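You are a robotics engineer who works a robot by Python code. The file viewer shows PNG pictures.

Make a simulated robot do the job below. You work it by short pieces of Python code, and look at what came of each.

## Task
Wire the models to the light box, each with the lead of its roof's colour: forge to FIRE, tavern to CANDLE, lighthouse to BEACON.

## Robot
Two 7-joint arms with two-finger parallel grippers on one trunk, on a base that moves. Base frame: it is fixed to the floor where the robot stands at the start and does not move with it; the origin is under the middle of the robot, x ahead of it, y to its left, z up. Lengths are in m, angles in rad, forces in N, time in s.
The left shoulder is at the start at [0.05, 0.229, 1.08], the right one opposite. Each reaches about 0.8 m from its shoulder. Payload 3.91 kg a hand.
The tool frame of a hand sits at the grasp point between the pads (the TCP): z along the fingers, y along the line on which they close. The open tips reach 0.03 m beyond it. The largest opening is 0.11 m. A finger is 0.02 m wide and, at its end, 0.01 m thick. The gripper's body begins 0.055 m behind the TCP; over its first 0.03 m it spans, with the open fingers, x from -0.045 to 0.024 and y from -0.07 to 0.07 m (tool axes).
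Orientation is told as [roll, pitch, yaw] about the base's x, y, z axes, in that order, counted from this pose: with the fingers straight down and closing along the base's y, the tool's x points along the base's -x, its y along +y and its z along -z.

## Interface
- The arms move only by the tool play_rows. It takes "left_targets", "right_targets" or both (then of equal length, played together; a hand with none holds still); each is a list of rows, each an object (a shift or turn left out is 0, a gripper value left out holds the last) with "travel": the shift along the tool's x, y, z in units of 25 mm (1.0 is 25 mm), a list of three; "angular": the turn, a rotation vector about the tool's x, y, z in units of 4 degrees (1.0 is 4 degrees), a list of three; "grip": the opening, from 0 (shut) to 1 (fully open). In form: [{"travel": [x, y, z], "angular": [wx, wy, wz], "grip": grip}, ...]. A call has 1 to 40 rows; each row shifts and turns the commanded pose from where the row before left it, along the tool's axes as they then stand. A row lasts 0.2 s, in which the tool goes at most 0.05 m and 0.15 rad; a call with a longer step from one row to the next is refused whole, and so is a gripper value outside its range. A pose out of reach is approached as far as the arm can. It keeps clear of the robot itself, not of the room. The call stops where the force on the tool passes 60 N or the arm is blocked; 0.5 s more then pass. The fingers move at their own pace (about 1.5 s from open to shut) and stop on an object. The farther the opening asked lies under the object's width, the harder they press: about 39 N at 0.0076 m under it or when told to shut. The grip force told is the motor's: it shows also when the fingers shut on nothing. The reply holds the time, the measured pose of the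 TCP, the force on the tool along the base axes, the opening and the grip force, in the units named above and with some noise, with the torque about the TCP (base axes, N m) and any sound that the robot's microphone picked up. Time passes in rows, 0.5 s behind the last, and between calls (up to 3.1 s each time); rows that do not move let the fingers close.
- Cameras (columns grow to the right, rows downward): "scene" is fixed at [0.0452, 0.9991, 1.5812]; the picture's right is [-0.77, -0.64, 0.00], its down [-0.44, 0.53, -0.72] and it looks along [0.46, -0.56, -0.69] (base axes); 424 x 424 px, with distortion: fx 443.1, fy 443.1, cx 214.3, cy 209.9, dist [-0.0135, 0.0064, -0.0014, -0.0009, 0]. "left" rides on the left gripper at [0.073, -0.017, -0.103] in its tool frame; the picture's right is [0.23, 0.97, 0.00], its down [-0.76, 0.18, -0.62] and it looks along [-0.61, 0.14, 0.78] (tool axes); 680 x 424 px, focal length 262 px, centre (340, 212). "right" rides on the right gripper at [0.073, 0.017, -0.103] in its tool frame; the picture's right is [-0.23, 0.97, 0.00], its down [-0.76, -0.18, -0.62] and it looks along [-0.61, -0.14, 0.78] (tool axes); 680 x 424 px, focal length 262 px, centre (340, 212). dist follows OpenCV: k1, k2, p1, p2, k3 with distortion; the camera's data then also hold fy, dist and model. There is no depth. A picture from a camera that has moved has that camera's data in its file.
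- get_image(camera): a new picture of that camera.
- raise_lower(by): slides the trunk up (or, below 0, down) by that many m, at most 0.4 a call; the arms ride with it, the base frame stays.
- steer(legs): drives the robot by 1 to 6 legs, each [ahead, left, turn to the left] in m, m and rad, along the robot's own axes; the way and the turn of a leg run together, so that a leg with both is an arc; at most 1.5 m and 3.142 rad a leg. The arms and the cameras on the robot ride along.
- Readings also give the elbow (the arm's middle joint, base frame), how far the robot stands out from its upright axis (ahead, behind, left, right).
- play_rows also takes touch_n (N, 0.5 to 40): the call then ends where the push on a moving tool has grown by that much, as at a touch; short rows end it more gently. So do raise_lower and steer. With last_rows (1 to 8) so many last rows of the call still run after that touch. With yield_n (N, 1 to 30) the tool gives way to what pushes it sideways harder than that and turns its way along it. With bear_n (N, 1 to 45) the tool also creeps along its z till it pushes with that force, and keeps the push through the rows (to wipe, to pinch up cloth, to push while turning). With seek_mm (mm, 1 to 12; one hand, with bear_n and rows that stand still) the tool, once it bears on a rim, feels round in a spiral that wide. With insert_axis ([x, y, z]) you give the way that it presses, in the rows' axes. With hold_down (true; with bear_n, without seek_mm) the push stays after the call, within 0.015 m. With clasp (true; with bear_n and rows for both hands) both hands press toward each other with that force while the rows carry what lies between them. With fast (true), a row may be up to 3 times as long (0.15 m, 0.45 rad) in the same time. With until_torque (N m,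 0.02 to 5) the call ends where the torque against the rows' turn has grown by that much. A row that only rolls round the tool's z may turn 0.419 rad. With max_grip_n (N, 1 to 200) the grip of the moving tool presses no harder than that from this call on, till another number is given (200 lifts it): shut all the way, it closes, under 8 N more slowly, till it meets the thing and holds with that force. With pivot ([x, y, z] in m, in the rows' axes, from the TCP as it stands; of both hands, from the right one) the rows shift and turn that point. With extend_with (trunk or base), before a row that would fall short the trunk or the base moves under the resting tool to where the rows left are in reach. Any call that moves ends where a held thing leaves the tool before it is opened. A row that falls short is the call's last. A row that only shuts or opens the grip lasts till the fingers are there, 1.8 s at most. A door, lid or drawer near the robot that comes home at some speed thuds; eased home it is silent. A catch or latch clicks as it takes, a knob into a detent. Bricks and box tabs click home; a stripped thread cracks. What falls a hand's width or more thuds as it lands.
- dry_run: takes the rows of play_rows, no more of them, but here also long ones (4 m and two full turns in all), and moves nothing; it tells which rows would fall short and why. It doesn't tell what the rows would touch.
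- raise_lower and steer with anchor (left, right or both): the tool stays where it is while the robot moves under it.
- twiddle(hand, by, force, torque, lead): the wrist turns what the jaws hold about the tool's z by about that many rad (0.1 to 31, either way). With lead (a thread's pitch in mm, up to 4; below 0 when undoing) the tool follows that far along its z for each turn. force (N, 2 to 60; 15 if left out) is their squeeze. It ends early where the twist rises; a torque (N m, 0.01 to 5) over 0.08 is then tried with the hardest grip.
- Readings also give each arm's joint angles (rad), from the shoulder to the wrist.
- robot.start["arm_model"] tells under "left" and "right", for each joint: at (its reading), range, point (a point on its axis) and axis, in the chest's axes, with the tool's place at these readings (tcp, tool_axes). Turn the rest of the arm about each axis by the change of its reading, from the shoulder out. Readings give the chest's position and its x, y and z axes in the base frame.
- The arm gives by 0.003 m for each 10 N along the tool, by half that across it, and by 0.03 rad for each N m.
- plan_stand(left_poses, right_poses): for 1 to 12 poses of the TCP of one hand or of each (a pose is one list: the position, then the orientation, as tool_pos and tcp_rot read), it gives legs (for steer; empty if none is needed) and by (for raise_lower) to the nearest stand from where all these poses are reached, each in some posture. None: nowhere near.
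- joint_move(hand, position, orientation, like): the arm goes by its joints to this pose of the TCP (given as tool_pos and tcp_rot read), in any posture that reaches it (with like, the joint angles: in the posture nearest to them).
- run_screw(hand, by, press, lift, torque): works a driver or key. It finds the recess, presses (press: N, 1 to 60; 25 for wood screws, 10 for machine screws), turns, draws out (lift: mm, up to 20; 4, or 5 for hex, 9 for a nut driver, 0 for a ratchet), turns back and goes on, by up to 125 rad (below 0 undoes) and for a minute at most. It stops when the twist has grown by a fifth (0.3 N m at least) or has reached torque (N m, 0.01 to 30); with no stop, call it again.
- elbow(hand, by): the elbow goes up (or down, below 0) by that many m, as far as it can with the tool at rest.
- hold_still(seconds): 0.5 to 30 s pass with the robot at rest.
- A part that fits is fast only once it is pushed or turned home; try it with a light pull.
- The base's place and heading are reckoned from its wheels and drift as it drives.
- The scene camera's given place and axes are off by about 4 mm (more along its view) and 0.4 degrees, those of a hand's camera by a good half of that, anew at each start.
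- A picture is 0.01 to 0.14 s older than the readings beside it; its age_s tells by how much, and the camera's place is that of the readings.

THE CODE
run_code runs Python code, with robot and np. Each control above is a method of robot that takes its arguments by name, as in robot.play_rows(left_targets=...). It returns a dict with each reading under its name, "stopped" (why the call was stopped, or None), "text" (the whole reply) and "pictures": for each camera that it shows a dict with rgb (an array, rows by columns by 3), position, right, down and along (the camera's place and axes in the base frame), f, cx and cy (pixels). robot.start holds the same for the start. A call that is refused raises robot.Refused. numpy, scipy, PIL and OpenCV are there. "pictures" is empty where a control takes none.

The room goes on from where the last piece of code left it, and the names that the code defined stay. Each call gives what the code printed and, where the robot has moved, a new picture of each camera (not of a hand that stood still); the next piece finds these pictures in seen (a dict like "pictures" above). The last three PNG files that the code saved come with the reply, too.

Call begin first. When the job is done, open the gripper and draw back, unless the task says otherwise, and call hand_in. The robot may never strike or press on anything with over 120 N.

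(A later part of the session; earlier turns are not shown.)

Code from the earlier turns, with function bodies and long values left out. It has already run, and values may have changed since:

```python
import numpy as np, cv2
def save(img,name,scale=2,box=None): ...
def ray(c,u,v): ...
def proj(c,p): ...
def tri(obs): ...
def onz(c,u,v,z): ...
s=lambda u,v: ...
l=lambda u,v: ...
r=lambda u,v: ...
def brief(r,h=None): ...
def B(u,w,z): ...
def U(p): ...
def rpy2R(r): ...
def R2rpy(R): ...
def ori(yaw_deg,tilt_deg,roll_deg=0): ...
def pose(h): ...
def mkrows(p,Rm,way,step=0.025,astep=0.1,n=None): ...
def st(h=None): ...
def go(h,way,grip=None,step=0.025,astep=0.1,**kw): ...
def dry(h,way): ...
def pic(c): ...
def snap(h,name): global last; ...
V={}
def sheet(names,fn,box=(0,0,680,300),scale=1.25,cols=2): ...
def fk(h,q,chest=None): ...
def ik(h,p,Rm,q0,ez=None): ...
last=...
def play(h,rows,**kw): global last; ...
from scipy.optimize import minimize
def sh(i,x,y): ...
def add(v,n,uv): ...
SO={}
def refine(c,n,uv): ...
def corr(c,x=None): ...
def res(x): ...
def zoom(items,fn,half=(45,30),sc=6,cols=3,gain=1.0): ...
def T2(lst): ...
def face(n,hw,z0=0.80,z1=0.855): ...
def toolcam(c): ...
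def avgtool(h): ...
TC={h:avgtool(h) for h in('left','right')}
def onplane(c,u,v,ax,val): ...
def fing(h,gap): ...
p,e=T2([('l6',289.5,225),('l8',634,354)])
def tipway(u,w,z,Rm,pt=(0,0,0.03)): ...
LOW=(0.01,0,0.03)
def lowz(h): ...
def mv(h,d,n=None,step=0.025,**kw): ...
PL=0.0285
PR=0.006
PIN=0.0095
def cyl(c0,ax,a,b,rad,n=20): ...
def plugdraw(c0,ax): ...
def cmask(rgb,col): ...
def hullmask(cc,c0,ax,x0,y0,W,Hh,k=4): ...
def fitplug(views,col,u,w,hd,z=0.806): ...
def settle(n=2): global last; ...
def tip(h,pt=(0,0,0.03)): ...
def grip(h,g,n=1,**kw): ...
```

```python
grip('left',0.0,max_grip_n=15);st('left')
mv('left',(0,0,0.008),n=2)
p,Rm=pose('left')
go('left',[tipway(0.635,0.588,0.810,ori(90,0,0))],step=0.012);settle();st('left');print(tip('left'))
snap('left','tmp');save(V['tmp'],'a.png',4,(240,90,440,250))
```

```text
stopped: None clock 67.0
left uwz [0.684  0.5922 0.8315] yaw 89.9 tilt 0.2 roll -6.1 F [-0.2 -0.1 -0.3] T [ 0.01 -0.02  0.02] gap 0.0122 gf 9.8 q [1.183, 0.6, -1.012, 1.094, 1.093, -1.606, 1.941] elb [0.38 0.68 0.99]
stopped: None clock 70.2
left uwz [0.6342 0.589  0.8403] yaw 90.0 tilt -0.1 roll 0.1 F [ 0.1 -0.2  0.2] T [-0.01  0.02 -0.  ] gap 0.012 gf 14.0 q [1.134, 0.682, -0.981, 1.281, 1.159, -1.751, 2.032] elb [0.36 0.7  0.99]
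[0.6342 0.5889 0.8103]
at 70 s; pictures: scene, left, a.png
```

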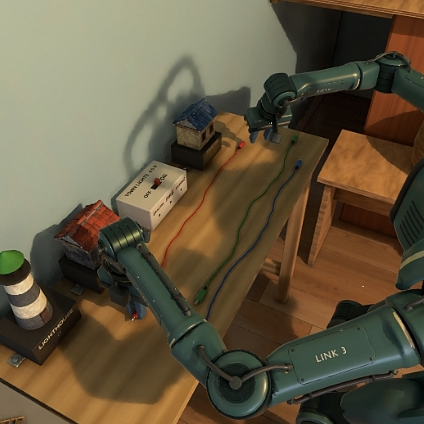

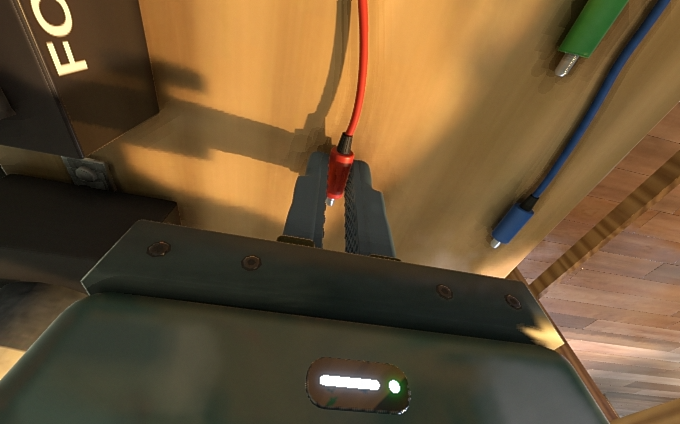

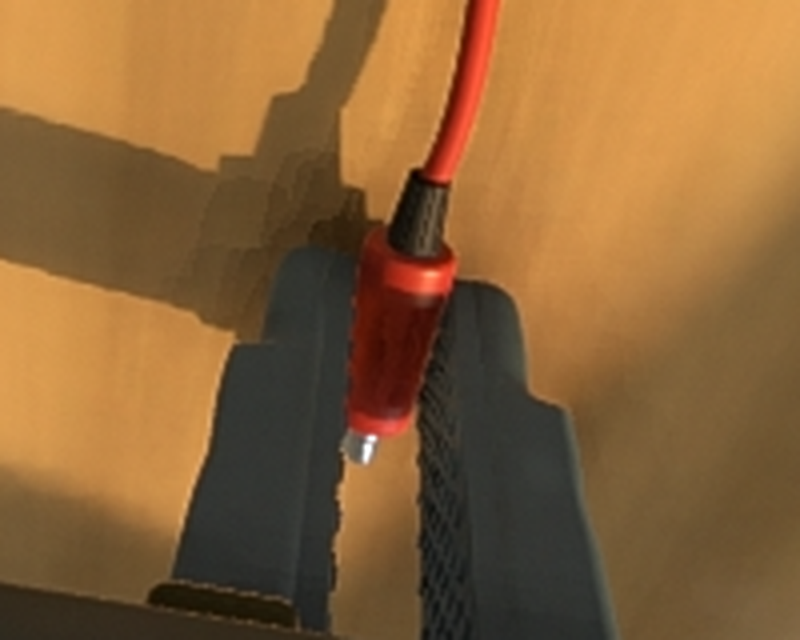

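```python
mv('left',(0,0,-0.013),n=13,touch_n=1.5);print(lowz('left'))
grip('left',0.26)
mv('left',(0,0,0.025),n=3)
def graspway(u,w,hd,z,back=0.0085,tilt=25):
    a=np.radians(hd);return tipway(u-back*np.cos(a),w-back*np.sin(a),z,ori(hd,tilt),LOW)
go('left',graspway(0.634,0.589,90,0.822));settle();st('left')
snap('left','tmp')
c=V['tmp']['rgb'];
def cmask(rgb,col):
    f=rgb.astype(float)+3;r,g,b=f[...,0],f[...,1],f[...,2]
    if col=='red': return np.clip(((r-g)/r-0.40)/0.12,0,1)*np.clip((b/g-0.5)/.12,0,1)*(r>45)
    if col=='green': return np.clip((g/r-0.95)/0.25,0,1)*np.clip((g/b-1.15)/.2,0,1)*(g>30)
    if col=='blue': return np.clip((b/r-0.9)/0.5,0,1)*np.clip((b/g-1.05)/.2,0,1)*(b>40)
pl=fitplug(['tmp'],'red',0.634,0.589,90)
save((cmask(c,'red')*255).astype(np.uint8),'a.png',1)
```

```text
>> stopped in row 10 (left hand): the force on the tool changed by as much as was asked; the commanded pose now lies on the row's line, as far along as the tool got
0.8021660750296155
stopped: None clock 76.7
left uwz [0.6336 0.5747 0.8536] yaw 90.2 tilt 24.8 roll -0.2 F [ 0.1 -0.6 -0. ] T [ 0.03 -0.02 -0.  ] gap 0.0288 gf 0.0 q [1.278, 0.567, -1.257, 1.312, 0.944, -1.92, 2.196] elb [0.39 0.67 1.01]
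plug [ 0.6333  0.5956 91.171 ] score 0.49
at 77 s; pictures: scene, left, fit.png, a.png
```

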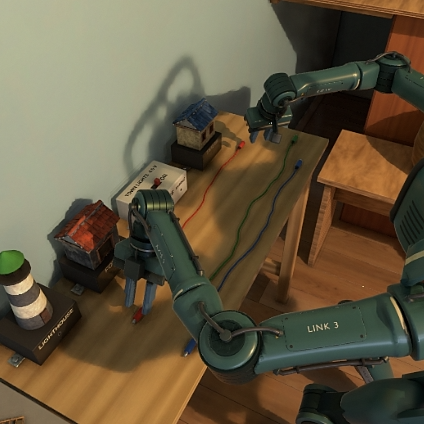

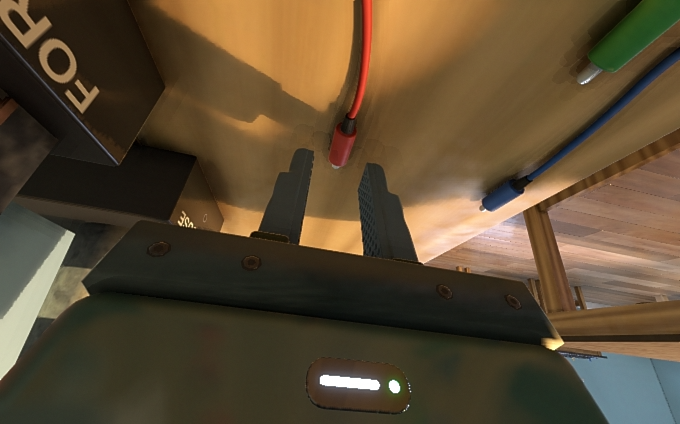

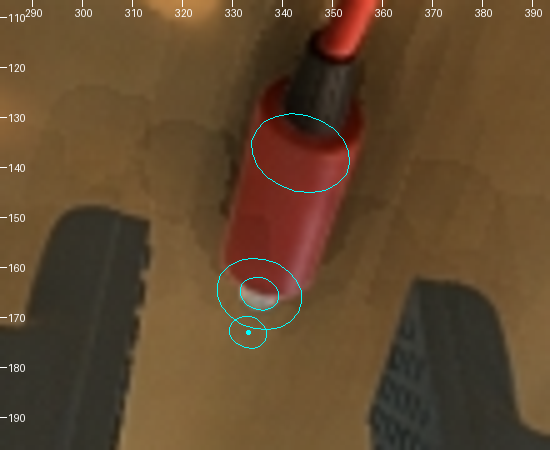

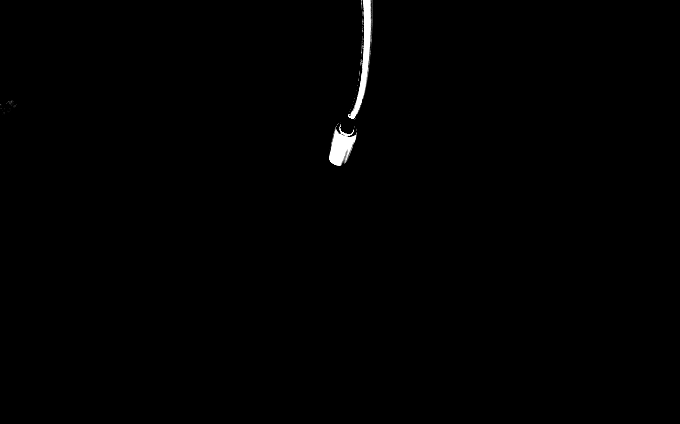

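```python
def projs(c,P):
    d=np.asarray(P)-c['position'];z=d@c['along']
    return np.stack([c['cx']+c['f']*(d@c['right'])/z,c['cy']+c['f']*(d@c['down'])/z],-1)
def polymask(cc,pts,x0,y0,W,Hh,k=4):
    P=((projs(cc,pts)-[x0,y0]+.5)*k-.5)*16
    m=np.zeros((Hh*k,W*k),np.uint8);cv2.fillConvexPoly(m,cv2.convexHull(P.astype(np.int32)),255,cv2.LINE_8,4)
    return cv2.resize(m,(W,Hh),interpolation=cv2.INTER_AREA)/255.
def bodymask(cc,c0,ax,*a):
    body=polymask(cc,sum(cyl(c0,ax,-PL/2,PL/2,PR-0.0003,14)+cyl(c0,ax,-PL/2+.001,PL/2-.001,PR,14),[]),*a)
    boot=polymask(cc,cyl(c0,ax,-PL/2,0,0.0038,10)[0]+cyl(c0,ax,-PL/2-0.0095,0,0.0027,10)[0],*a)
    if (cc['position']-c0)@ax<-PL/2: body=body*(1-boot)
    return body
def fitplug(views,col,u,w,hd,z=0.806,rng=12):
    D=[]
    for v in views:
        c=V[v];cc=corr(c);ctr=proj(cc,B(u,w,z));x0,y0=max(0,int(ctr[0])-60),max(0,int(ctr[1])-60)
        m=cmask(c['rgb'][y0:y0+120,x0:x0+120],col);D.append((cc,x0,y0,m))
    def f(x):
        ax=B(np.cos(x[2]/30),np.sin(x[2]/30),0);t=0
        for cc,x0,y0,m in D:
            hm=bodymask(cc,B(x[0]/1000,x[1]/1000,z),ax,x0,y0,m.shape[1],m.shape[0]);t+=-(hm*(2*m-0.8)).sum()
        return t
    h0=np.radians(hd)*30
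    x=np.array(min(((f([u*1000+a,w*1000+b,h0]),u*1000+a,w*1000+b,h0) for a in range(-rng,rng+1,4) for b in range(-rng,rng+1,4)))[1:])
    for _ in range(2):
        s_=minimize(f,x,method='Nelder-Mead',options={'initial_simplex':[x,x+[2,0,0],x+[0,2,0],x+[0,0,5]],'xatol':.05,'fatol':1e-1});x=s_.x
    out=(x[0]/1000,x[1]/1000,np.degrees(x[2]/30));print('plug',np.round(out,4),'score',round(-s_.fun/len(views),2))
    c0=B(out[0],out[1],z);ax=B(np.cos(x[2]/30),np.sin(x[2]/30),0)
    zoom([(v,c0,plugdraw(c0,ax)) for v in views],'fit.png',half=(55,45),sc=5)
    return out
fitplug(['l10'],'red',0.686,0.592,90)
pl=fitplug(['tmp'],'red',0.634,0.589,90)
```

```text
plug [ 0.6857  0.5913 90.7412] score 781.05
plug [ 0.6335  0.5882 90.9475] score 631.3
at 77 s; pictures: fit.png
```

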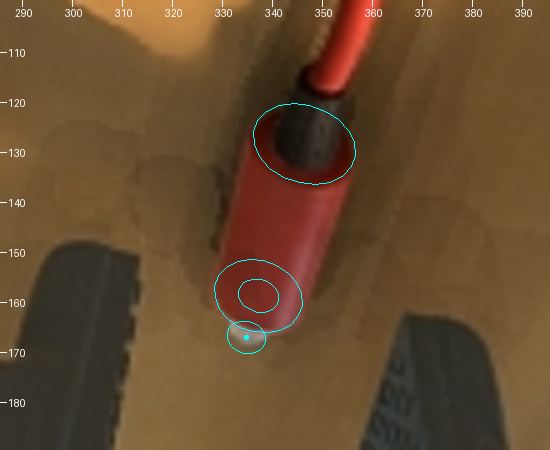

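```python
def grasp(h,pl,tilt=25):
    go(h,graspway(*pl,0.809,tilt=tilt),step=0.008,touch_n=4);settle()
    err=graspway(*pl,0.809,tilt=tilt)[0]-pose(h)[0];print('err',U(err))
    e=U(err);mv(h,(e[0]*.7,e[1]*.7,0),n=1)
    mv(h,(0,0,-0.016),n=16,touch_n=2);settle();print('low',lowz(h),tip(h,LOW))
    G[h]={'R':pose(h)[1],'p':pose(h)[0],'low':lowz(h)}
    grip(h,0.0,max_grip_n=200);st(h)
G={}
grasp('left',pl)
mv('left',(0,0,0.03),n=4);settle();st('left')
snap('left','h1');save(V['h1'],'a.png',6,(270,110,410,230))
```

```text
err [ 0.0007 -0.0004 -0.0014]
  >> stopped in row 13 (left hand): the force on the tool changed by as much as was asked; the commanded pose now lies on the row's line, as far along as the tool got
low 0.7995721962387133 [0.6344 0.5812 0.7996]
stopped: None clock 84.1
left uwz [0.6344 0.5776 0.8311] yaw 91.3 tilt 25.2 roll -0.1 F [ 1.4 -0.4 -0.3] T [ 0.01  0.01 -0.02] gap 0.0111 gf 39.0 q [1.243, 0.552, -1.264, 1.278, 0.918, -1.885, 2.206] elb [0.39 0.67 1.  ]
stopped: None clock 86.5
left uwz [0.6348 0.5769 0.862 ] yaw 91.3 tilt 25.2 roll -0.1 F [ 0.  -0.   0.2] T [0.01 0.01 0.  ] gap 0.0111 gf 39.5 q [1.33, 0.571, -1.312, 1.302, 0.995, -1.916, 2.218] elb [0.39 0.67 1.02]
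at 86 s; pictures: scene, left, a.png
```

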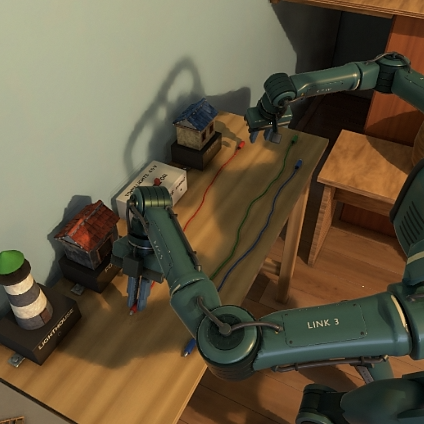

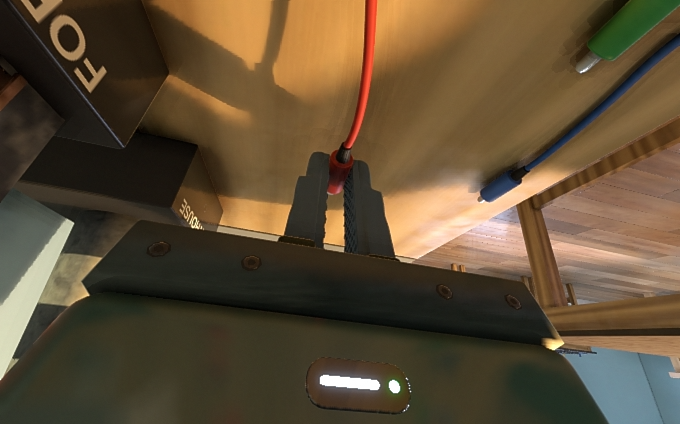

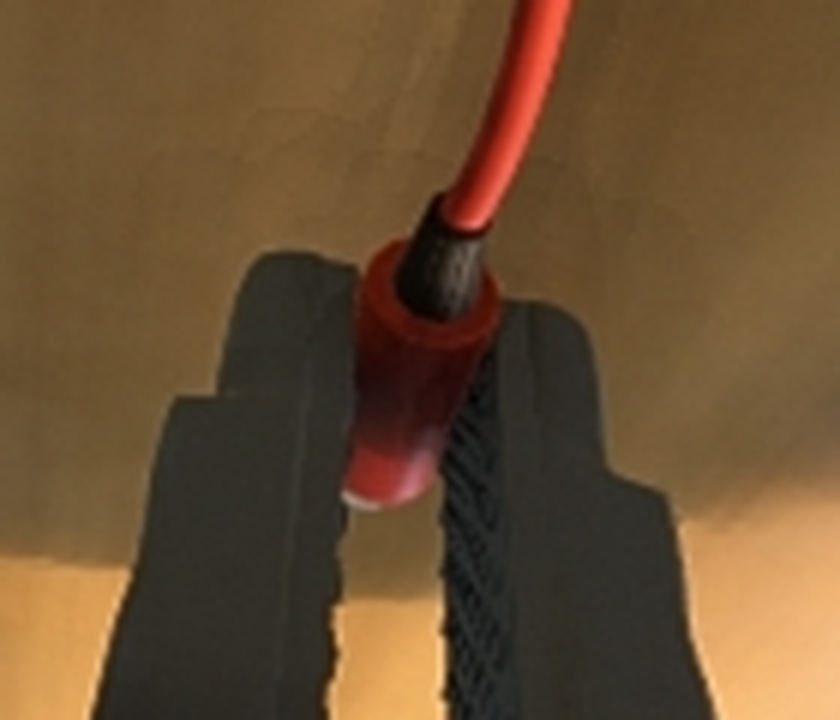

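```python
def inhand(fwd=0.007,up=0.006,tilt=25,pitch=0):
    Rm=ori(0,tilt);c0=np.array(LOW)+Rm.T@B(fwd,0,up);a=np.radians(pitch)
    return c0,Rm.T@B(np.cos(a),0,np.sin(a))
HP={'left':inhand()}
def plugnow(h):
    p,Rm=pose(h);c0,ax=HP[h];return p+Rm@c0,Rm@ax
def pintip(h):
    c0,ax=plugnow(h);return c0+ax*(PL/2+PIN)
def sockway(h,n,back,dw=0,dz=0,tilt=25,yaw=0):
    c0,ax=HP[h];Rm=ori(yaw,tilt);return (SO[n]+B(-back,dw,dz)-Rm@(c0+ax*(PL/2+PIN)),Rm)
def sockdraw(n): return [cyl(SO[n],B(1,0,0),0,0,0.0033)[0]]
go('left',[graspway(0.64,0.56,50,0.835),graspway(0.66,0.53,10,0.83),sockway('left','forge',0.015)],step=0.012,astep=0.08);settle();st('left')
print(U(pintip('left')-SO['forge']))
snap('left','h2')
zoom([('h2',pintip('left'),plugdraw(*plugnow('left'))+sockdraw('forge')),('h2',pintip('left'))],'a.png',half=(40,45),sc=9,gain=1.4)
dry('right',[(B(0.60,0.15,0.92),ori(30,25)),(B(0.66,0.36,0.87),ori(70,25))])
```

```text
stopped: None clock 92.3
left uwz [0.6858 0.5217 0.8506] yaw 0.1 tilt 25.2 roll -0.1 F [-0.1 -0.4  0.6] T [-0.02  0.01 -0.02] gap 0.0111 gf 39.0 q [1.312, 0.712, -1.367, 1.473, 1.068, -1.26, 0.785] elb [0.37 0.71 1.02]
[-0.0156  0.0001  0.    ]
right 15 right hand would fall short: row 14, 15 (row 14: joint 7 at its end (1 is at the shoulder); short by 0.044 m and 0.14 rad; another posture of the arm reaches the last pose; with extend_with the robot looks for a place from which the rows are in reach)
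at 92 s; pictures: scene, left, a.png
```

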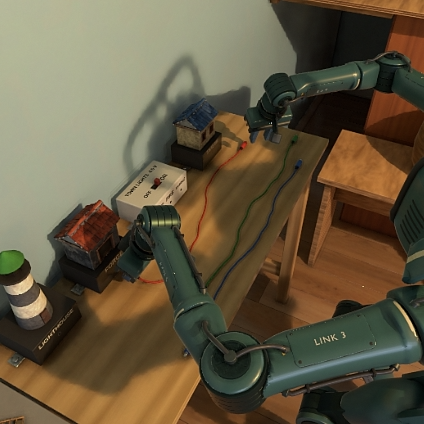

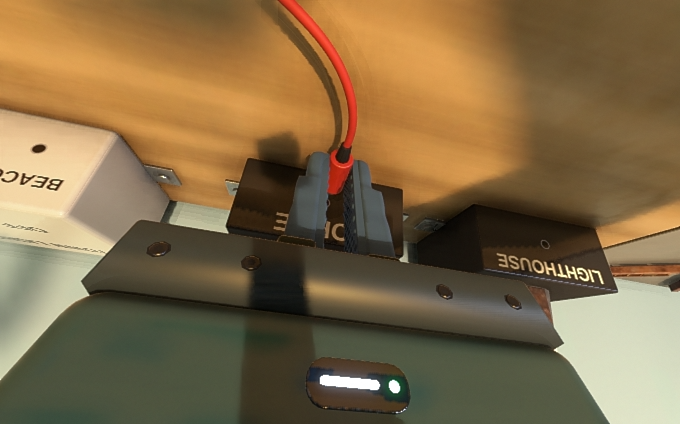

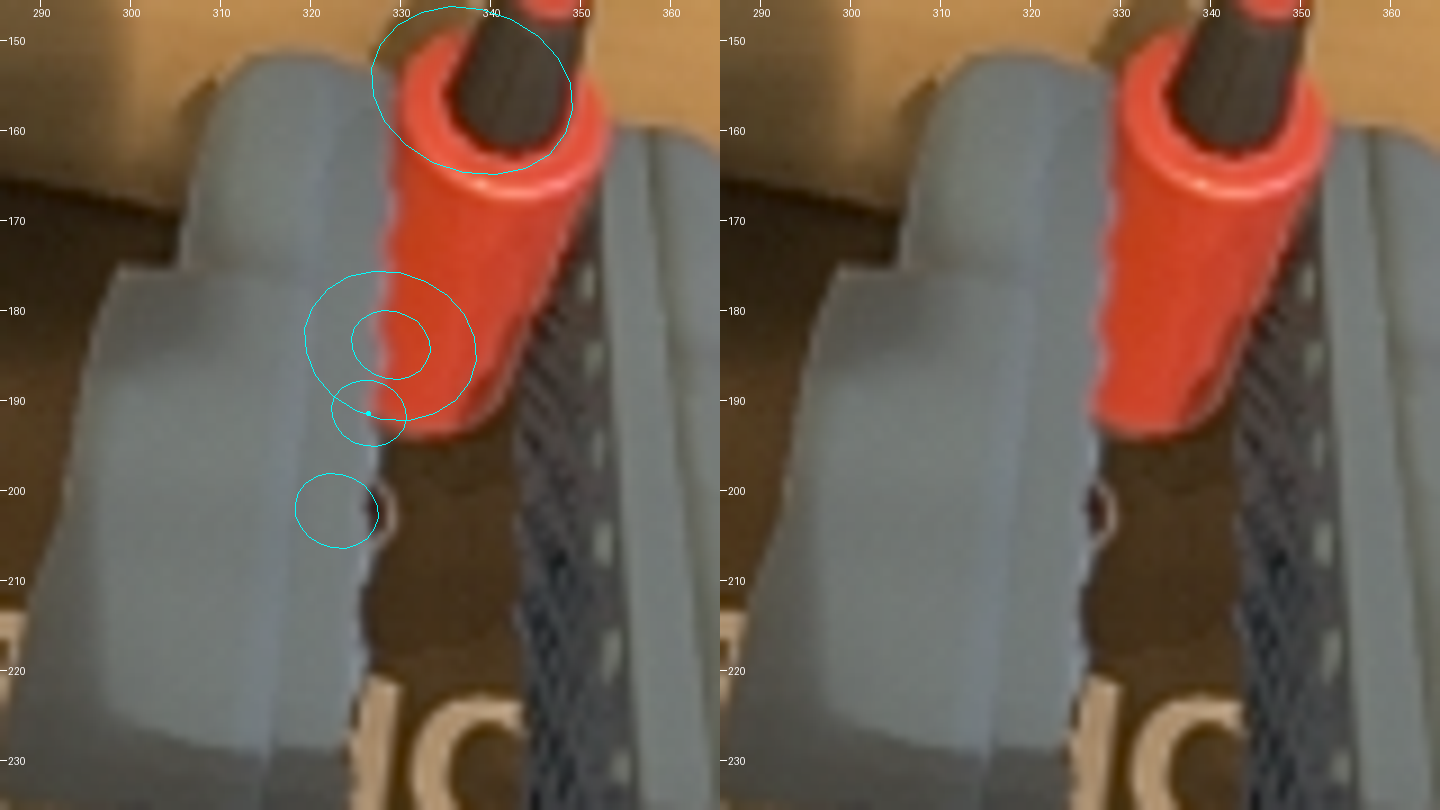

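```python
def snap2(h,name,n=3):
    settle(n);c=dict(pic(h));p,Rm=pose(h);t=TC[h]
    d={'rgb':c['rgb'],'f':t['f'],'cx':t['cx'],'cy':t['cy'],'position':p+Rm@t['position'],'tp':p,'tR':Rm}
    for k in('right','down','along'): d[k]=Rm@t[k]
    V[name]=d;return d
def fithand(h,name,col,x0=(7,0,6,0)):
    cc=TC[h];X0,Y0,W,Hh=300,130,80,90;m=cmask(V[name]['rgb'][Y0:Y0+Hh,X0:X0+W],col)
    def model(x):
        c0,ax=inhand(x[0]/1000,x[2]/1000,pitch=x[3]);c0=c0+[0,x[1]/1000,0];return c0,ax
    sg=-1 if h=='left' else 1
    def f(x):
        c0,ax=model(x);hm=bodymask(cc,c0,ax,X0,Y0,W,Hh)
        y=c0[1]+sg*0.0056
        occ=polymask(cc,[np.array([a,y+sg*b,z]) for a in(-.01,.01) for b in(0,.01) for z in(-.02,.024)],X0,Y0,W,Hh)
        occ=cv2.dilate(occ,np.ones((3,3)))
        return -(hm*(2*m-1)*(1-occ)).sum()+3*((x[0]-x0[0])/1.5)**2+3*((x[2]-x0[2])/0.7)**2+3*((x[3]-x0[3])/2)**2
    x=np.array(x0,float)
    for _ in range(3): x=minimize(f,x,method='Nelder-Mead',options={'initial_simplex':np.vstack([x,x+np.diag([1,1,.7,2])]),'xatol':.03,'fatol':.1}).x
    print('in hand fwd,lat,up,pitch',x.round(2));HP[h]=model(x);return x
def fitsock(name,n):
    c=V[name];uv0=proj(c,SO[n]);uv=refine(c,n,refine(c,n,uv0));o,d=ray(c,*uv);o,d=U(o),U(d)
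    p=B(*(o+d*(U(SO[n])[0]-o[0])/d[0]));print(n,'shift',U(p-SO[n]),'px',(uv-uv0).round(1));return p
mv('left',(0,-0.006,0),n=2)
snap2('left','h3');fithand('left','h3','red');SO0=dict(SO);SO['forge']=fitsock('h3','forge')
print(U(pintip('left')-SO['forge']))
zoom([('h3',pintip('left'),plugdraw(*plugnow('left'))+sockdraw('forge')),('h3',pintip('left'))],'a.png',half=(40,45),sc=9,gain=1.4)
```

```text
in hand fwd,lat,up,pitch [8.49 0.74 5.9  1.41]
forge shift [-0.     -0.0003 -0.0005] px [-0.3 -0.7]
[-0.013  -0.0044 -0.    ]
at 95 s; pictures: scene, left, a.png
```

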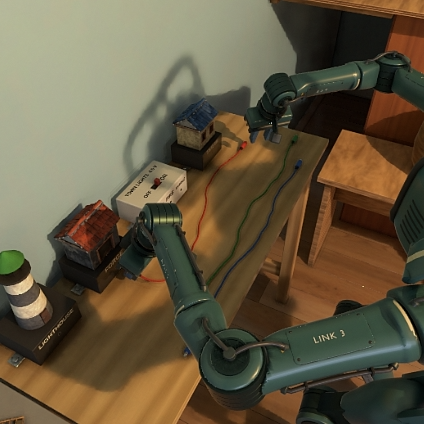

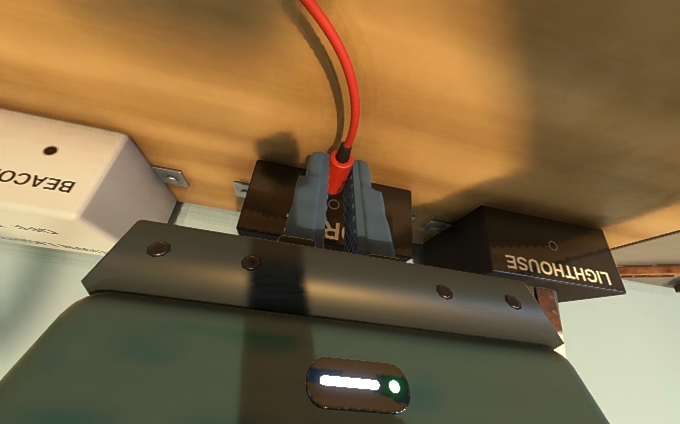

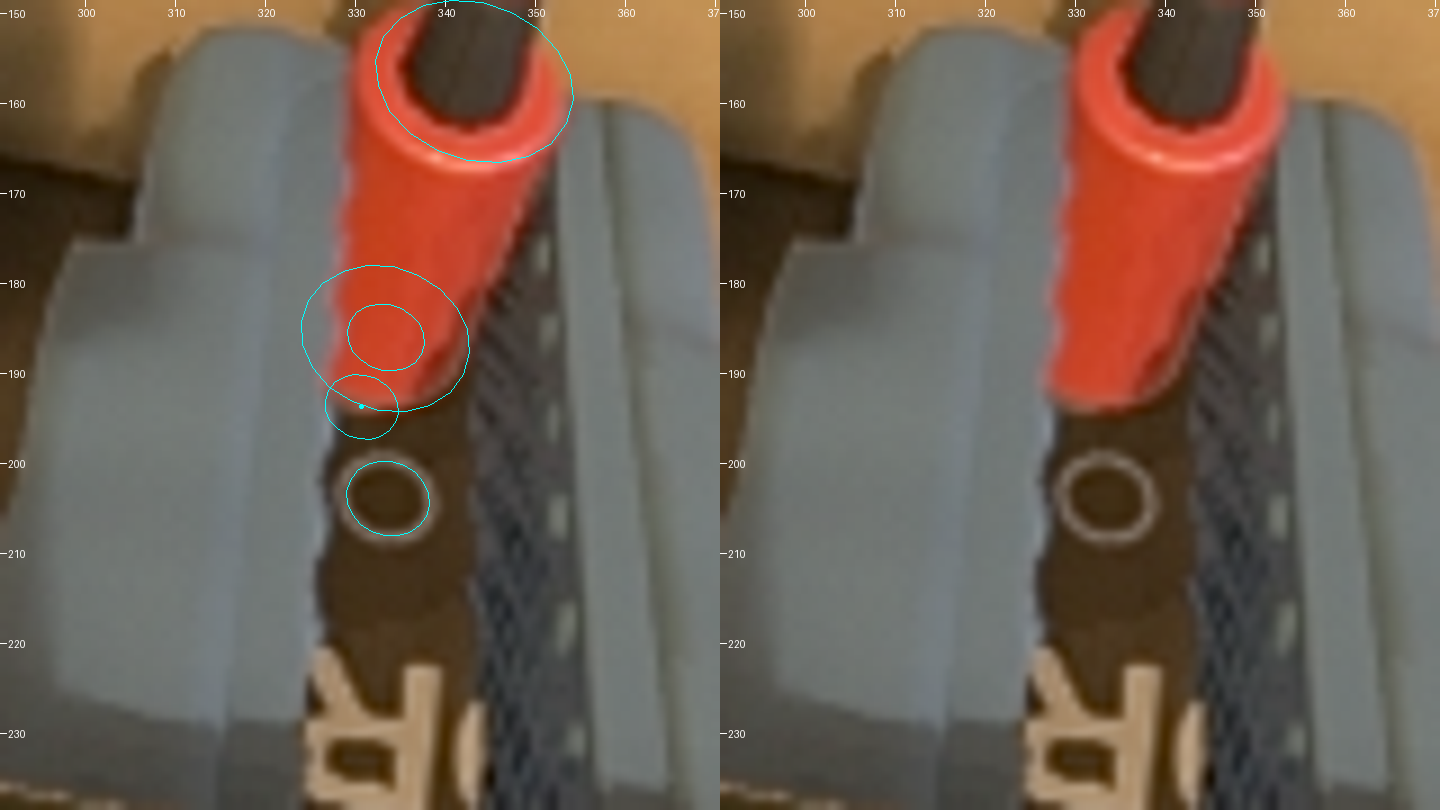

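```python
HP['left']=inhand(0.0082,0.006,pitch=1)
def align(h,n,back,dw=0,dz=0):
    for i in range(2):
        e=U(SO[n]+B(-back,dw,dz)-pintip(h));mv(h,e*(1 if i==0 else .7),n=max(2,int(np.linalg.norm(e)/.003)));settle(3)
    print('aligned',U(pintip(h)-SO[n])*1000)
align('left','forge',0.004)
mv('left',(0.016,0,0),n=20,touch_n=4);settle();st('left');print(U(pintip('left')-SO['forge'])*1000)
```

```text
aligned [-4.4577 -0.5262 -1.2051]
  >> stopped in row 13 (left hand): the force on the tool changed by as much as was asked; the commanded pose now lies on the row's line, as far along as the tool got
stopped: None clock 103.5
left uwz [0.7037 0.5209 0.8498] yaw 0.1 tilt 25.0 roll -0.2 F [ 0.  -0.  -0.2] T [-0.02 -0.01  0.02] gap 0.0111 gf 38.8 q [1.318, 0.661, -1.358, 1.375, 1.079, -1.251, 0.735] elb [0.38 0.7  1.02]
[ 3.3752 -0.5452  0.0883]
at 104 s; pictures: scene, left
```

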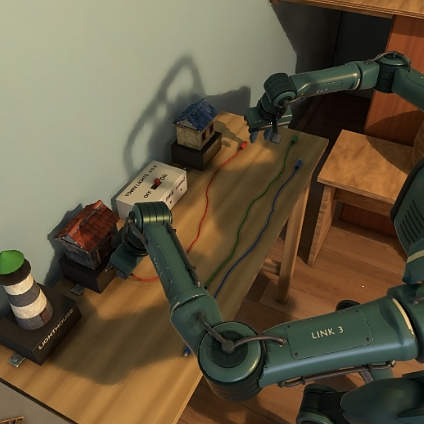

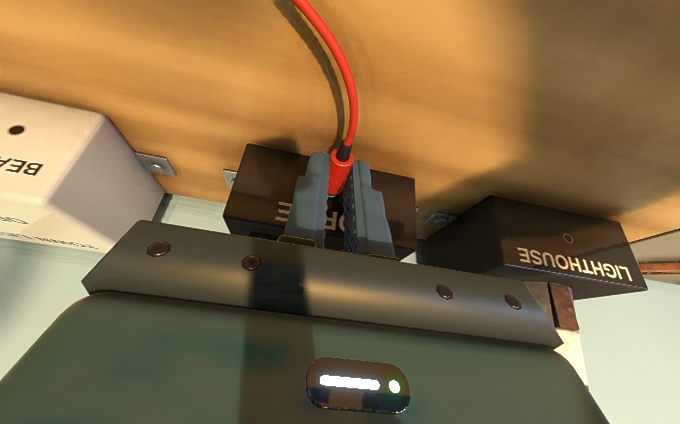

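```python
def push(h,n,steps=10,d=0.001,fmax=18):
    for i in range(steps):
        mv(h,(d,0,0),n=2)
        F=U(last[h+'_wrist_force']);print(i,(U(pintip(h)-SO[n])*1000).round(1),'F',F.round(1),'T',U(last[h+'_ft_torque']).round(2),'gap',last[h+'_finger_gap'])
        if np.linalg.norm(F)>fmax: break
push('left','forge',10,fmax=15)
snap2('left','h4',1)
zoom([('h3',(335,180)),('h4',(335,180))],'a.png',half=(40,45),sc=8,gain=1.4)
```

```text
0 [ 3.4 -0.5  0.2] F [-3.2 -0.4  0.2] T [-0.02  0.03  0.  ] gap 0.0111
1 [ 2.9 -1.5  0.1] F [-4.6 -0.8  0.7] T [-0.03  0.08  0.01] gap 0.0111
2 [ 3.2 -1.5  0.1] F [-5.2 -0.3  0.8] T [0.01 0.11 0.  ] gap 0.0111
3 [3.9 0.9 0.1] F [-6.7 -0.6  1. ] T [ 0.    0.18 -0.02] gap 0.0111
4 [4.2 0.8 0.1] F [-8.4  1.   1.5] T [0.02 0.16 0.05] gap 0.0111
5 [ 6.4 -1.4 -0.3] F [-6.4  0.2 -0.1] T [-0.01  0.16  0.06] gap 0.0111
6 [ 6.8 -1.3 -0.3] F [-7.2 -0.2  1.1] T [ 0.01  0.17 -0.01] gap 0.0111
  >> heard: snap
7 [8.4 0.  0.7] F [-7.3 -0.2 -0.1] T [-0.01  0.22  0.  ] gap 0.0111
8 [8.6 0.1 0.7] F [-8.7  0.7  0.9] T [ 0.03  0.23 -0.01] gap 0.0111
9 [8.6 0.1 0.7] F [-8.5  0.7  0.7] T [ 0.01  0.23 -0.02] gap 0.0111
at 110 s; pictures: scene, left, a.png
```

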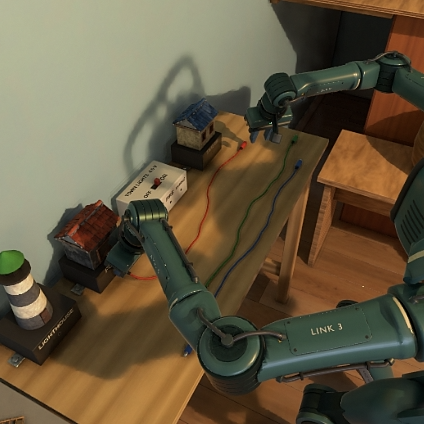

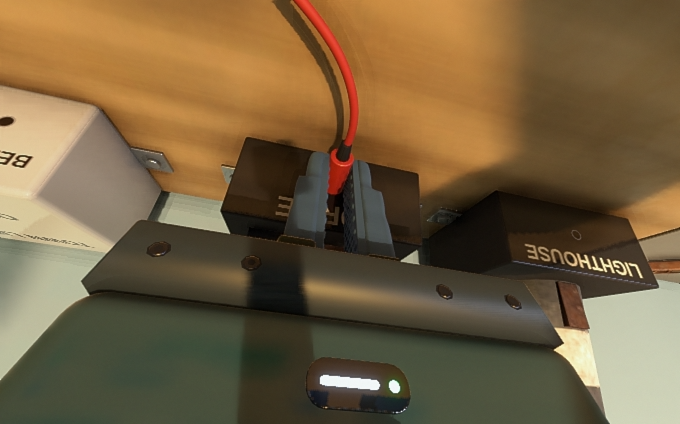

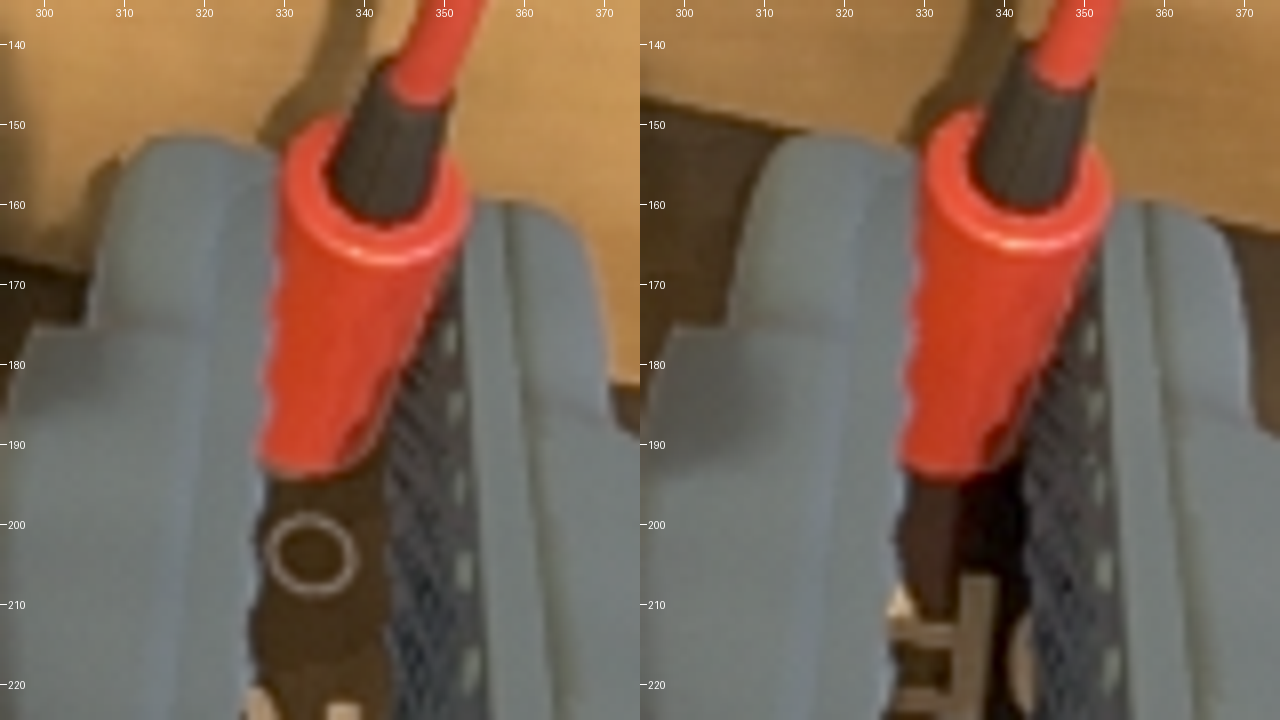

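```python
push('left','forge',5,fmax=14)
settle();print(U(pintip('left')-SO['forge'])*1000)
def ease(h,n,ftarget=1.0):
    for i in range(12):
        F=U(last[h+'_wrist_force'])
        if F[0]>-ftarget: break
        mv(h,(-min(0.002,max(0.0006,-F[0]*0.0002)),0,0),n=2);settle(1)
        print('ease',(U(pintip(h)-SO[n])*1000).round(1),U(last[h+'_wrist_force']).round(1))
ease('left','forge')
```

```text
0 [8.7 0.1 0.7] F [-14.5  -0.6   0.5] T [-0.02  0.36 -0.02] gap 0.0111
[ 8.7392 -0.2644  0.8868]
ease [ 8.7 -0.4  0.9] [-9.2  1.1  0.7]
ease [ 8.7 -0.4  1.1] [-3.9  1.1 -0.1]
ease [ 8.8 -0.4  1.1] [-2.5 -1.2  0.5]
ease [ 8.7 -0.5  1.2] [-0.2  0.8 -0.9]
at 116 s; pictures: scene
```

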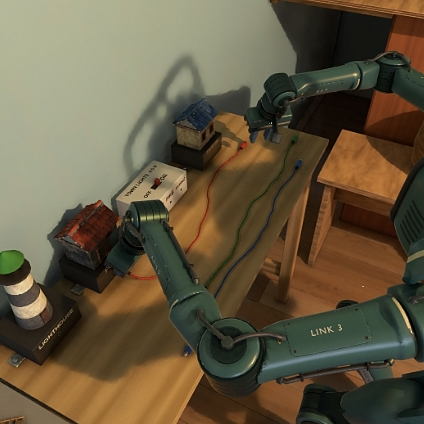

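```python
grip('left',0.24);st('left')
mv('left',(-0.008,0,0.04),n=6)
go('left',tipway(0.70,0.58,0.875,ori(-35,10)));snap2('left','c1',1)
zoom([('c1',SO['forge'])],'a.png',half=(60,45),sc=8,gain=1.5)
st()
```

```text
stopped: None clock 116.8
left uwz [0.7091 0.5211 0.851 ] yaw -0.1 tilt 25.0 roll -0.1 F [-1.  -0.3  0.3] T [ 0.01 -0.01  0.02] gap 0.0263 gf 0.0 q [1.319, 0.642, -1.351, 1.337, 1.082, -1.25, 0.714] elb [0.38 0.69 1.02]
stopped: None clock 120.6
left uwz [0.695  0.5811 0.9043] yaw -35.0 tilt 9.9 roll -0.1 F [ 0.1 -0.6 -0.7] T [-0.02  0.   -0.02] gap 0.0263 gf 0.0 q [1.443, 0.654, -1.279, 1.075, 1.417, -1.539, -0.216] elb [0.39 0.7  1.06]
right uwz [0.6175 0.001  0.8892] yaw -45.0 tilt 25.2 roll -0.1 F [ 0.5 -0.1  0.1] T [-0.03  0.02  0.  ] gap 0.0315 gf 0.1 q [1.443, 0.85, -1.464, 1.709, -2.091, 1.62, -1.52] elb [ 0.35 -0.16  1.05]
at 121 s; pictures: scene, left, a.png
```

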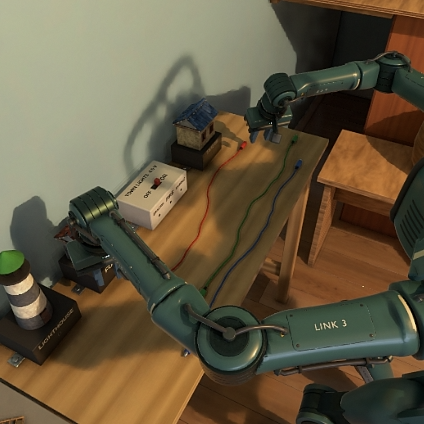

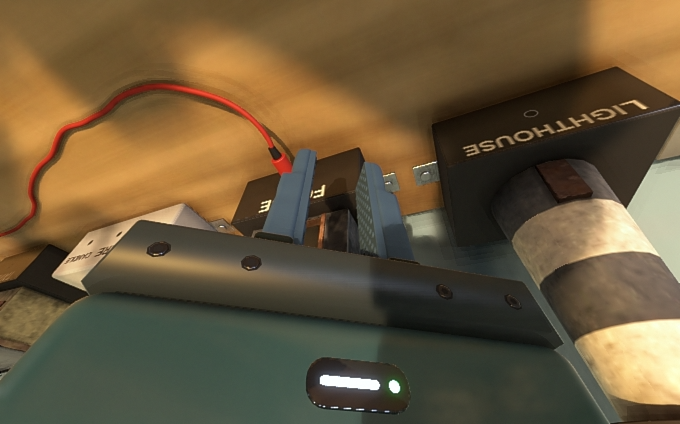

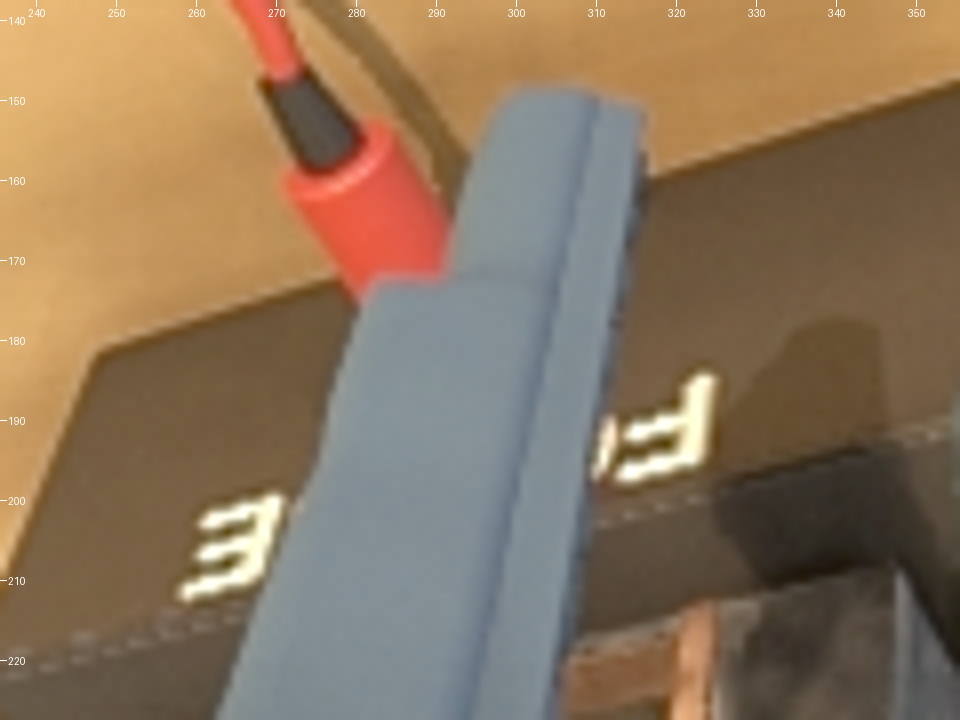

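```python
mv('left',(-0.04,-0.0,0.0))
go('left',tipway(0.64,0.62,0.87,ori(-50,20)));snap2('left','c1',1)
zoom([('c1',SO['forge'])],'a.png',half=(60,45),sc=8,gain=1.5)
go('left',tipway(0.56,0.68,0.95,ori(0,15)))
snap2('right','tmp',2)
pl=fitplug(['tmp'],'red',0.685,-0.04,-90)
```

```text
plug [  0.6814  -0.0325 -90.6353] score 70.15
at 126 s; pictures: scene, left, a.png, fit.png
```

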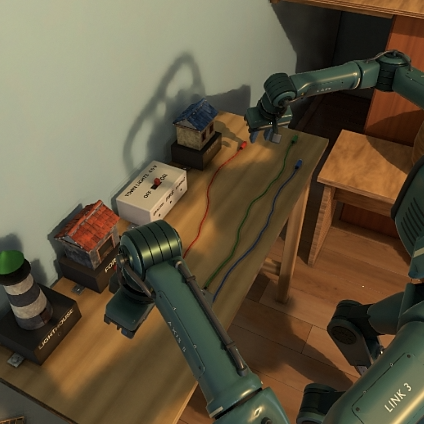

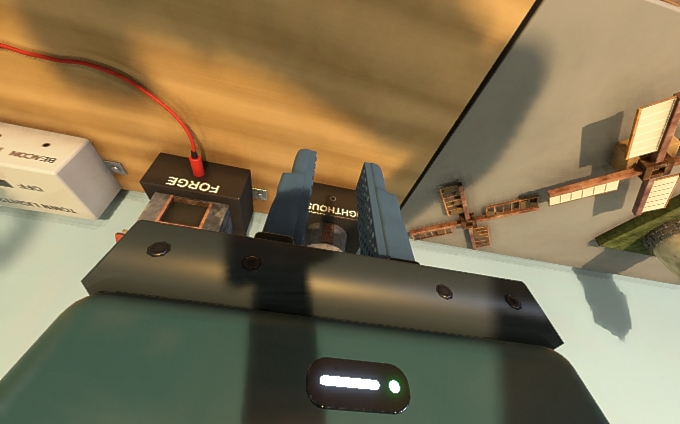

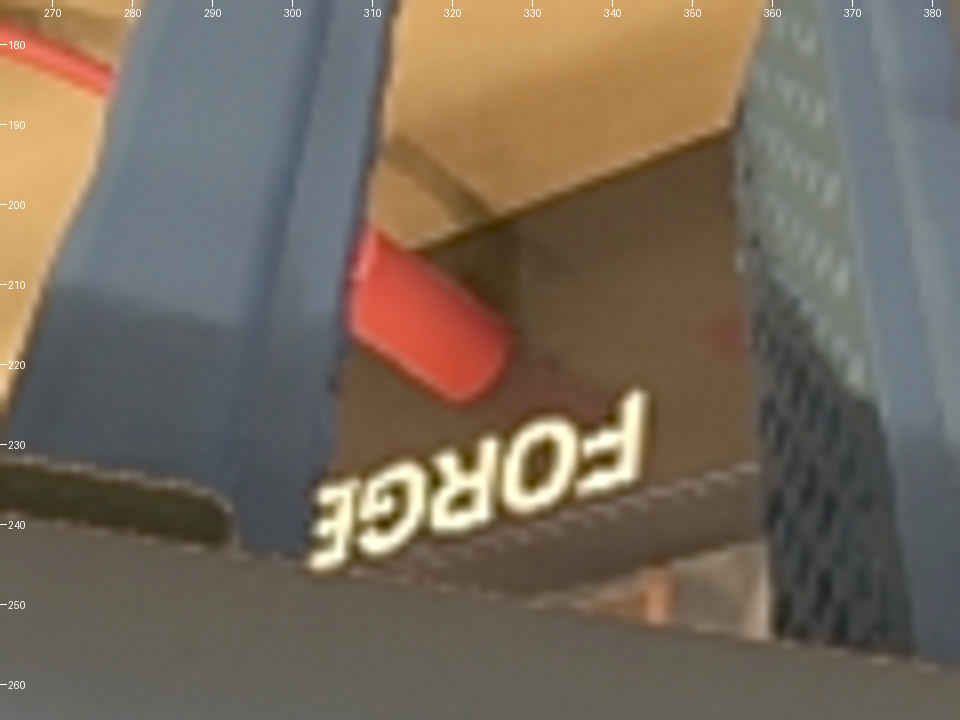

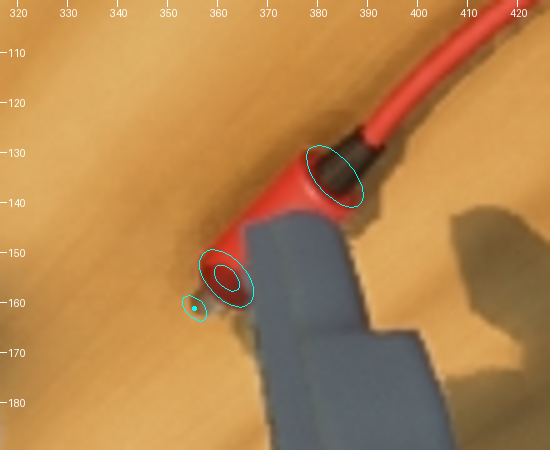

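```python
go('right',[tipway(0.64,-0.035,0.86,ori(-90,0,6)),tipway(0.679,-0.033,0.835,ori(-90,0,6))],grip=0.23)
snap2('right','tmp',2);st('right')
pl=fitplug(['tmp'],'red',0.682,-0.033,-90)
```

```text
stopped: None clock 130.0
right uwz [ 0.6754 -0.0354  0.8648] yaw -89.7 tilt -0.1 roll 5.8 F [ 0.5 -0.2 -0.4] T [0.01 0.   0.04] gap 0.0251 gf 0.1 q [1.36, 0.728, -1.29, 1.129, -1.808, 1.532, -1.203] elb [ 0.37 -0.13  1.04]
plug [  0.6811  -0.0332 -89.8337] score 949.15
at 130 s; pictures: scene, right, fit.png
```

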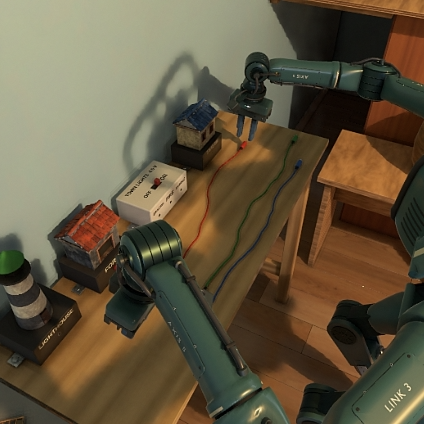

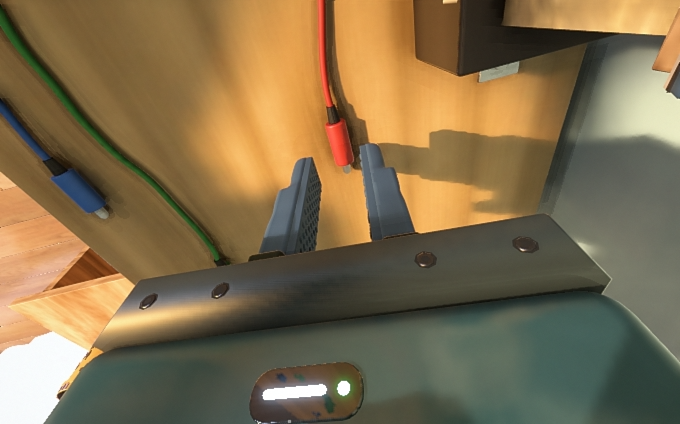

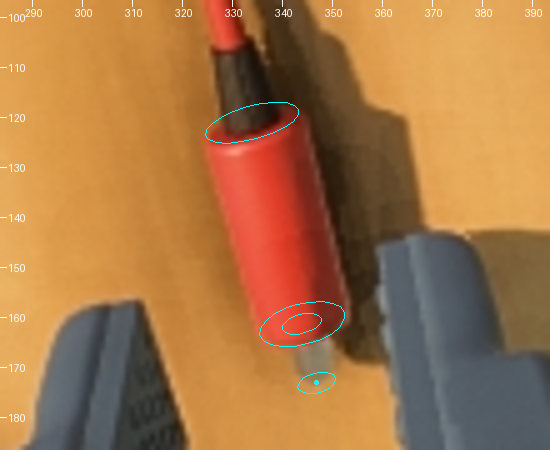

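```python
h='right'
go(h,tipway(0.6817,-0.033,0.813,ori(-90,0,6)),step=0.008,touch_n=4);settle();print(tip(h))
mv(h,(0,0,-0.018),n=18,touch_n=2);print(tip(h),lowz(h))
grip(h,0.0,max_grip_n=15);st(h)
mv(h,(0,0,0.008),n=2)
go(h,[tipway(0.628,-0.028,0.809,ori(-90,0,0))],step=0.012);st(h)
mv(h,(0,0,-0.014),n=14,touch_n=1.5);print(lowz(h))
grip(h,0.26)
mv(h,(0,0,0.025),n=3)
go(h,graspway(0.628,-0.028,-90,0.822));snap2(h,'tmp',2);st(h)
pl=fitplug(['tmp'],'red',0.628,-0.028,-90)
```

```text
[ 0.6822 -0.0312  0.8137]
  >> stopped in row 13 (right hand): the force on the tool changed by as much as was asked; the commanded pose now lies on the row's line, as far along as the tool got
[ 0.6814 -0.0328  0.8025] 0.8004904882268075
stopped: None clock 136.8
right uwz [ 0.6781 -0.0328  0.8323] yaw -90.0 tilt -0.1 roll 6.2 F [-0.3 -0.1  0.9] T [ 0.   -0.03  0.  ] gap 0.012 gf 12.9 q [1.309, 0.705, -1.304, 1.098, -1.831, 1.464, -1.197] elb [ 0.37 -0.12  1.03]
stopped: None clock 139.0
right uwz [ 0.6293 -0.0289  0.8379] yaw -90.2 tilt -0.1 roll 0.1 F [ 0.5 -0.3  0.3] T [ 0.01 -0.01  0.01] gap 0.012 gf 12.7 q [1.302, 0.806, -1.297, 1.3, -1.768, 1.593, -1.101] elb [ 0.35 -0.15  1.03]
  >> stopped in row 9 (right hand): the force on the tool changed by as much as was asked; the commanded pose now lies on the row's line, as far along as the tool got
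0.8028780300096566
stopped: None clock 145.4
right uwz [ 0.6294 -0.0149  0.8546] yaw -90.0 tilt 25.0 roll 0.0 F [ 0.4 -0.6 -0.4] T [ 0.    0.   -0.02] gap 0.0289 gf 0.0 q [1.403, 0.656, -1.477, 1.347, -2.04, 1.806, -0.918] elb [ 0.38 -0.11  1.04]
plug [  0.623   -0.03   -94.3678] score 766.02
at 145 s; pictures: scene, right, fit.png
```

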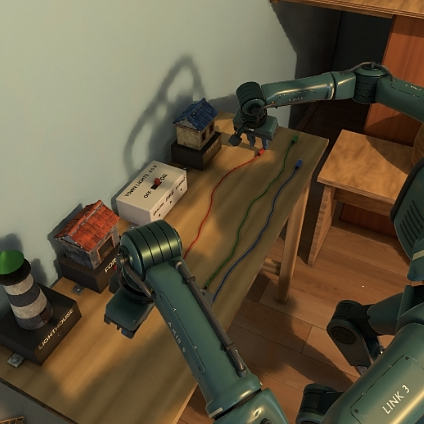

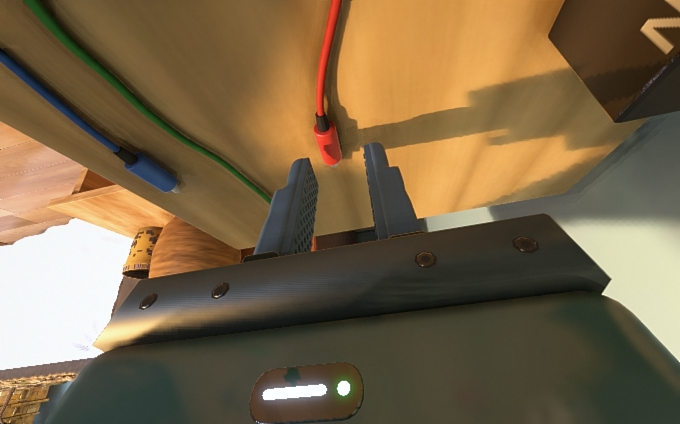

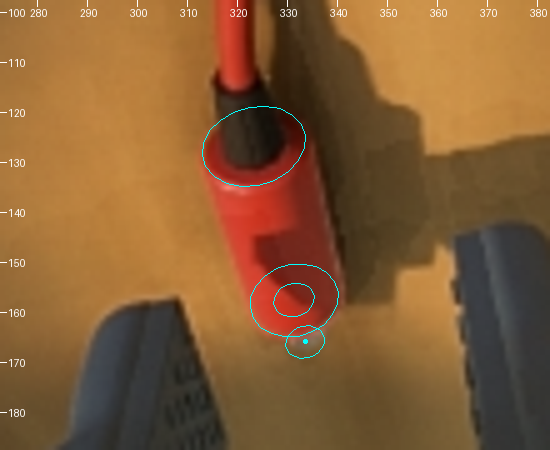

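```python
grasp('right',(0.6232,-0.031,-92))
mv('right',(0,0.01,0.04),n=5)
go('right',[graspway(0.62,0.04,-70,0.88),graspway(0.62,0.10,-40,0.90)],step=0.012,astep=0.06);st('right')
save(pic('scene'),'s.png',3,(60,100,340,380))
```

```text
err [0.0011 0.0007 0.0016]
  >> stopped in row 10 (right hand): the force on the tool changed by as much as was asked; the commanded pose now lies on the row's line, as far along as the tool got
low 0.7998648607730372 [ 0.6229 -0.0215  0.7999]
stopped: None clock 152.3
right uwz [ 0.623  -0.018   0.8313] yaw -91.8 tilt 25.0 roll 0.1 F [ 0.2 -0.5  0.2] T [ 0.02  0.03 -0.02] gap 0.0113 gf 38.5 q [1.365, 0.665, -1.487, 1.346, -2.053, 1.775, -0.88] elb [ 0.38 -0.11  1.03]
stopped: None clock 157.3
right uwz [0.611  0.1094 0.9309] yaw -39.9 tilt 25.0 roll -0.1 F [-0.4 -0.2 -0.3] T [0.   0.   0.01] gap 0.0113 gf 38.6 q [1.613, 0.611, -1.552, 1.703, -1.958, 1.7, -1.386] elb [ 0.39 -0.1   1.09]
at 157 s; pictures: scene, right, s.png
```

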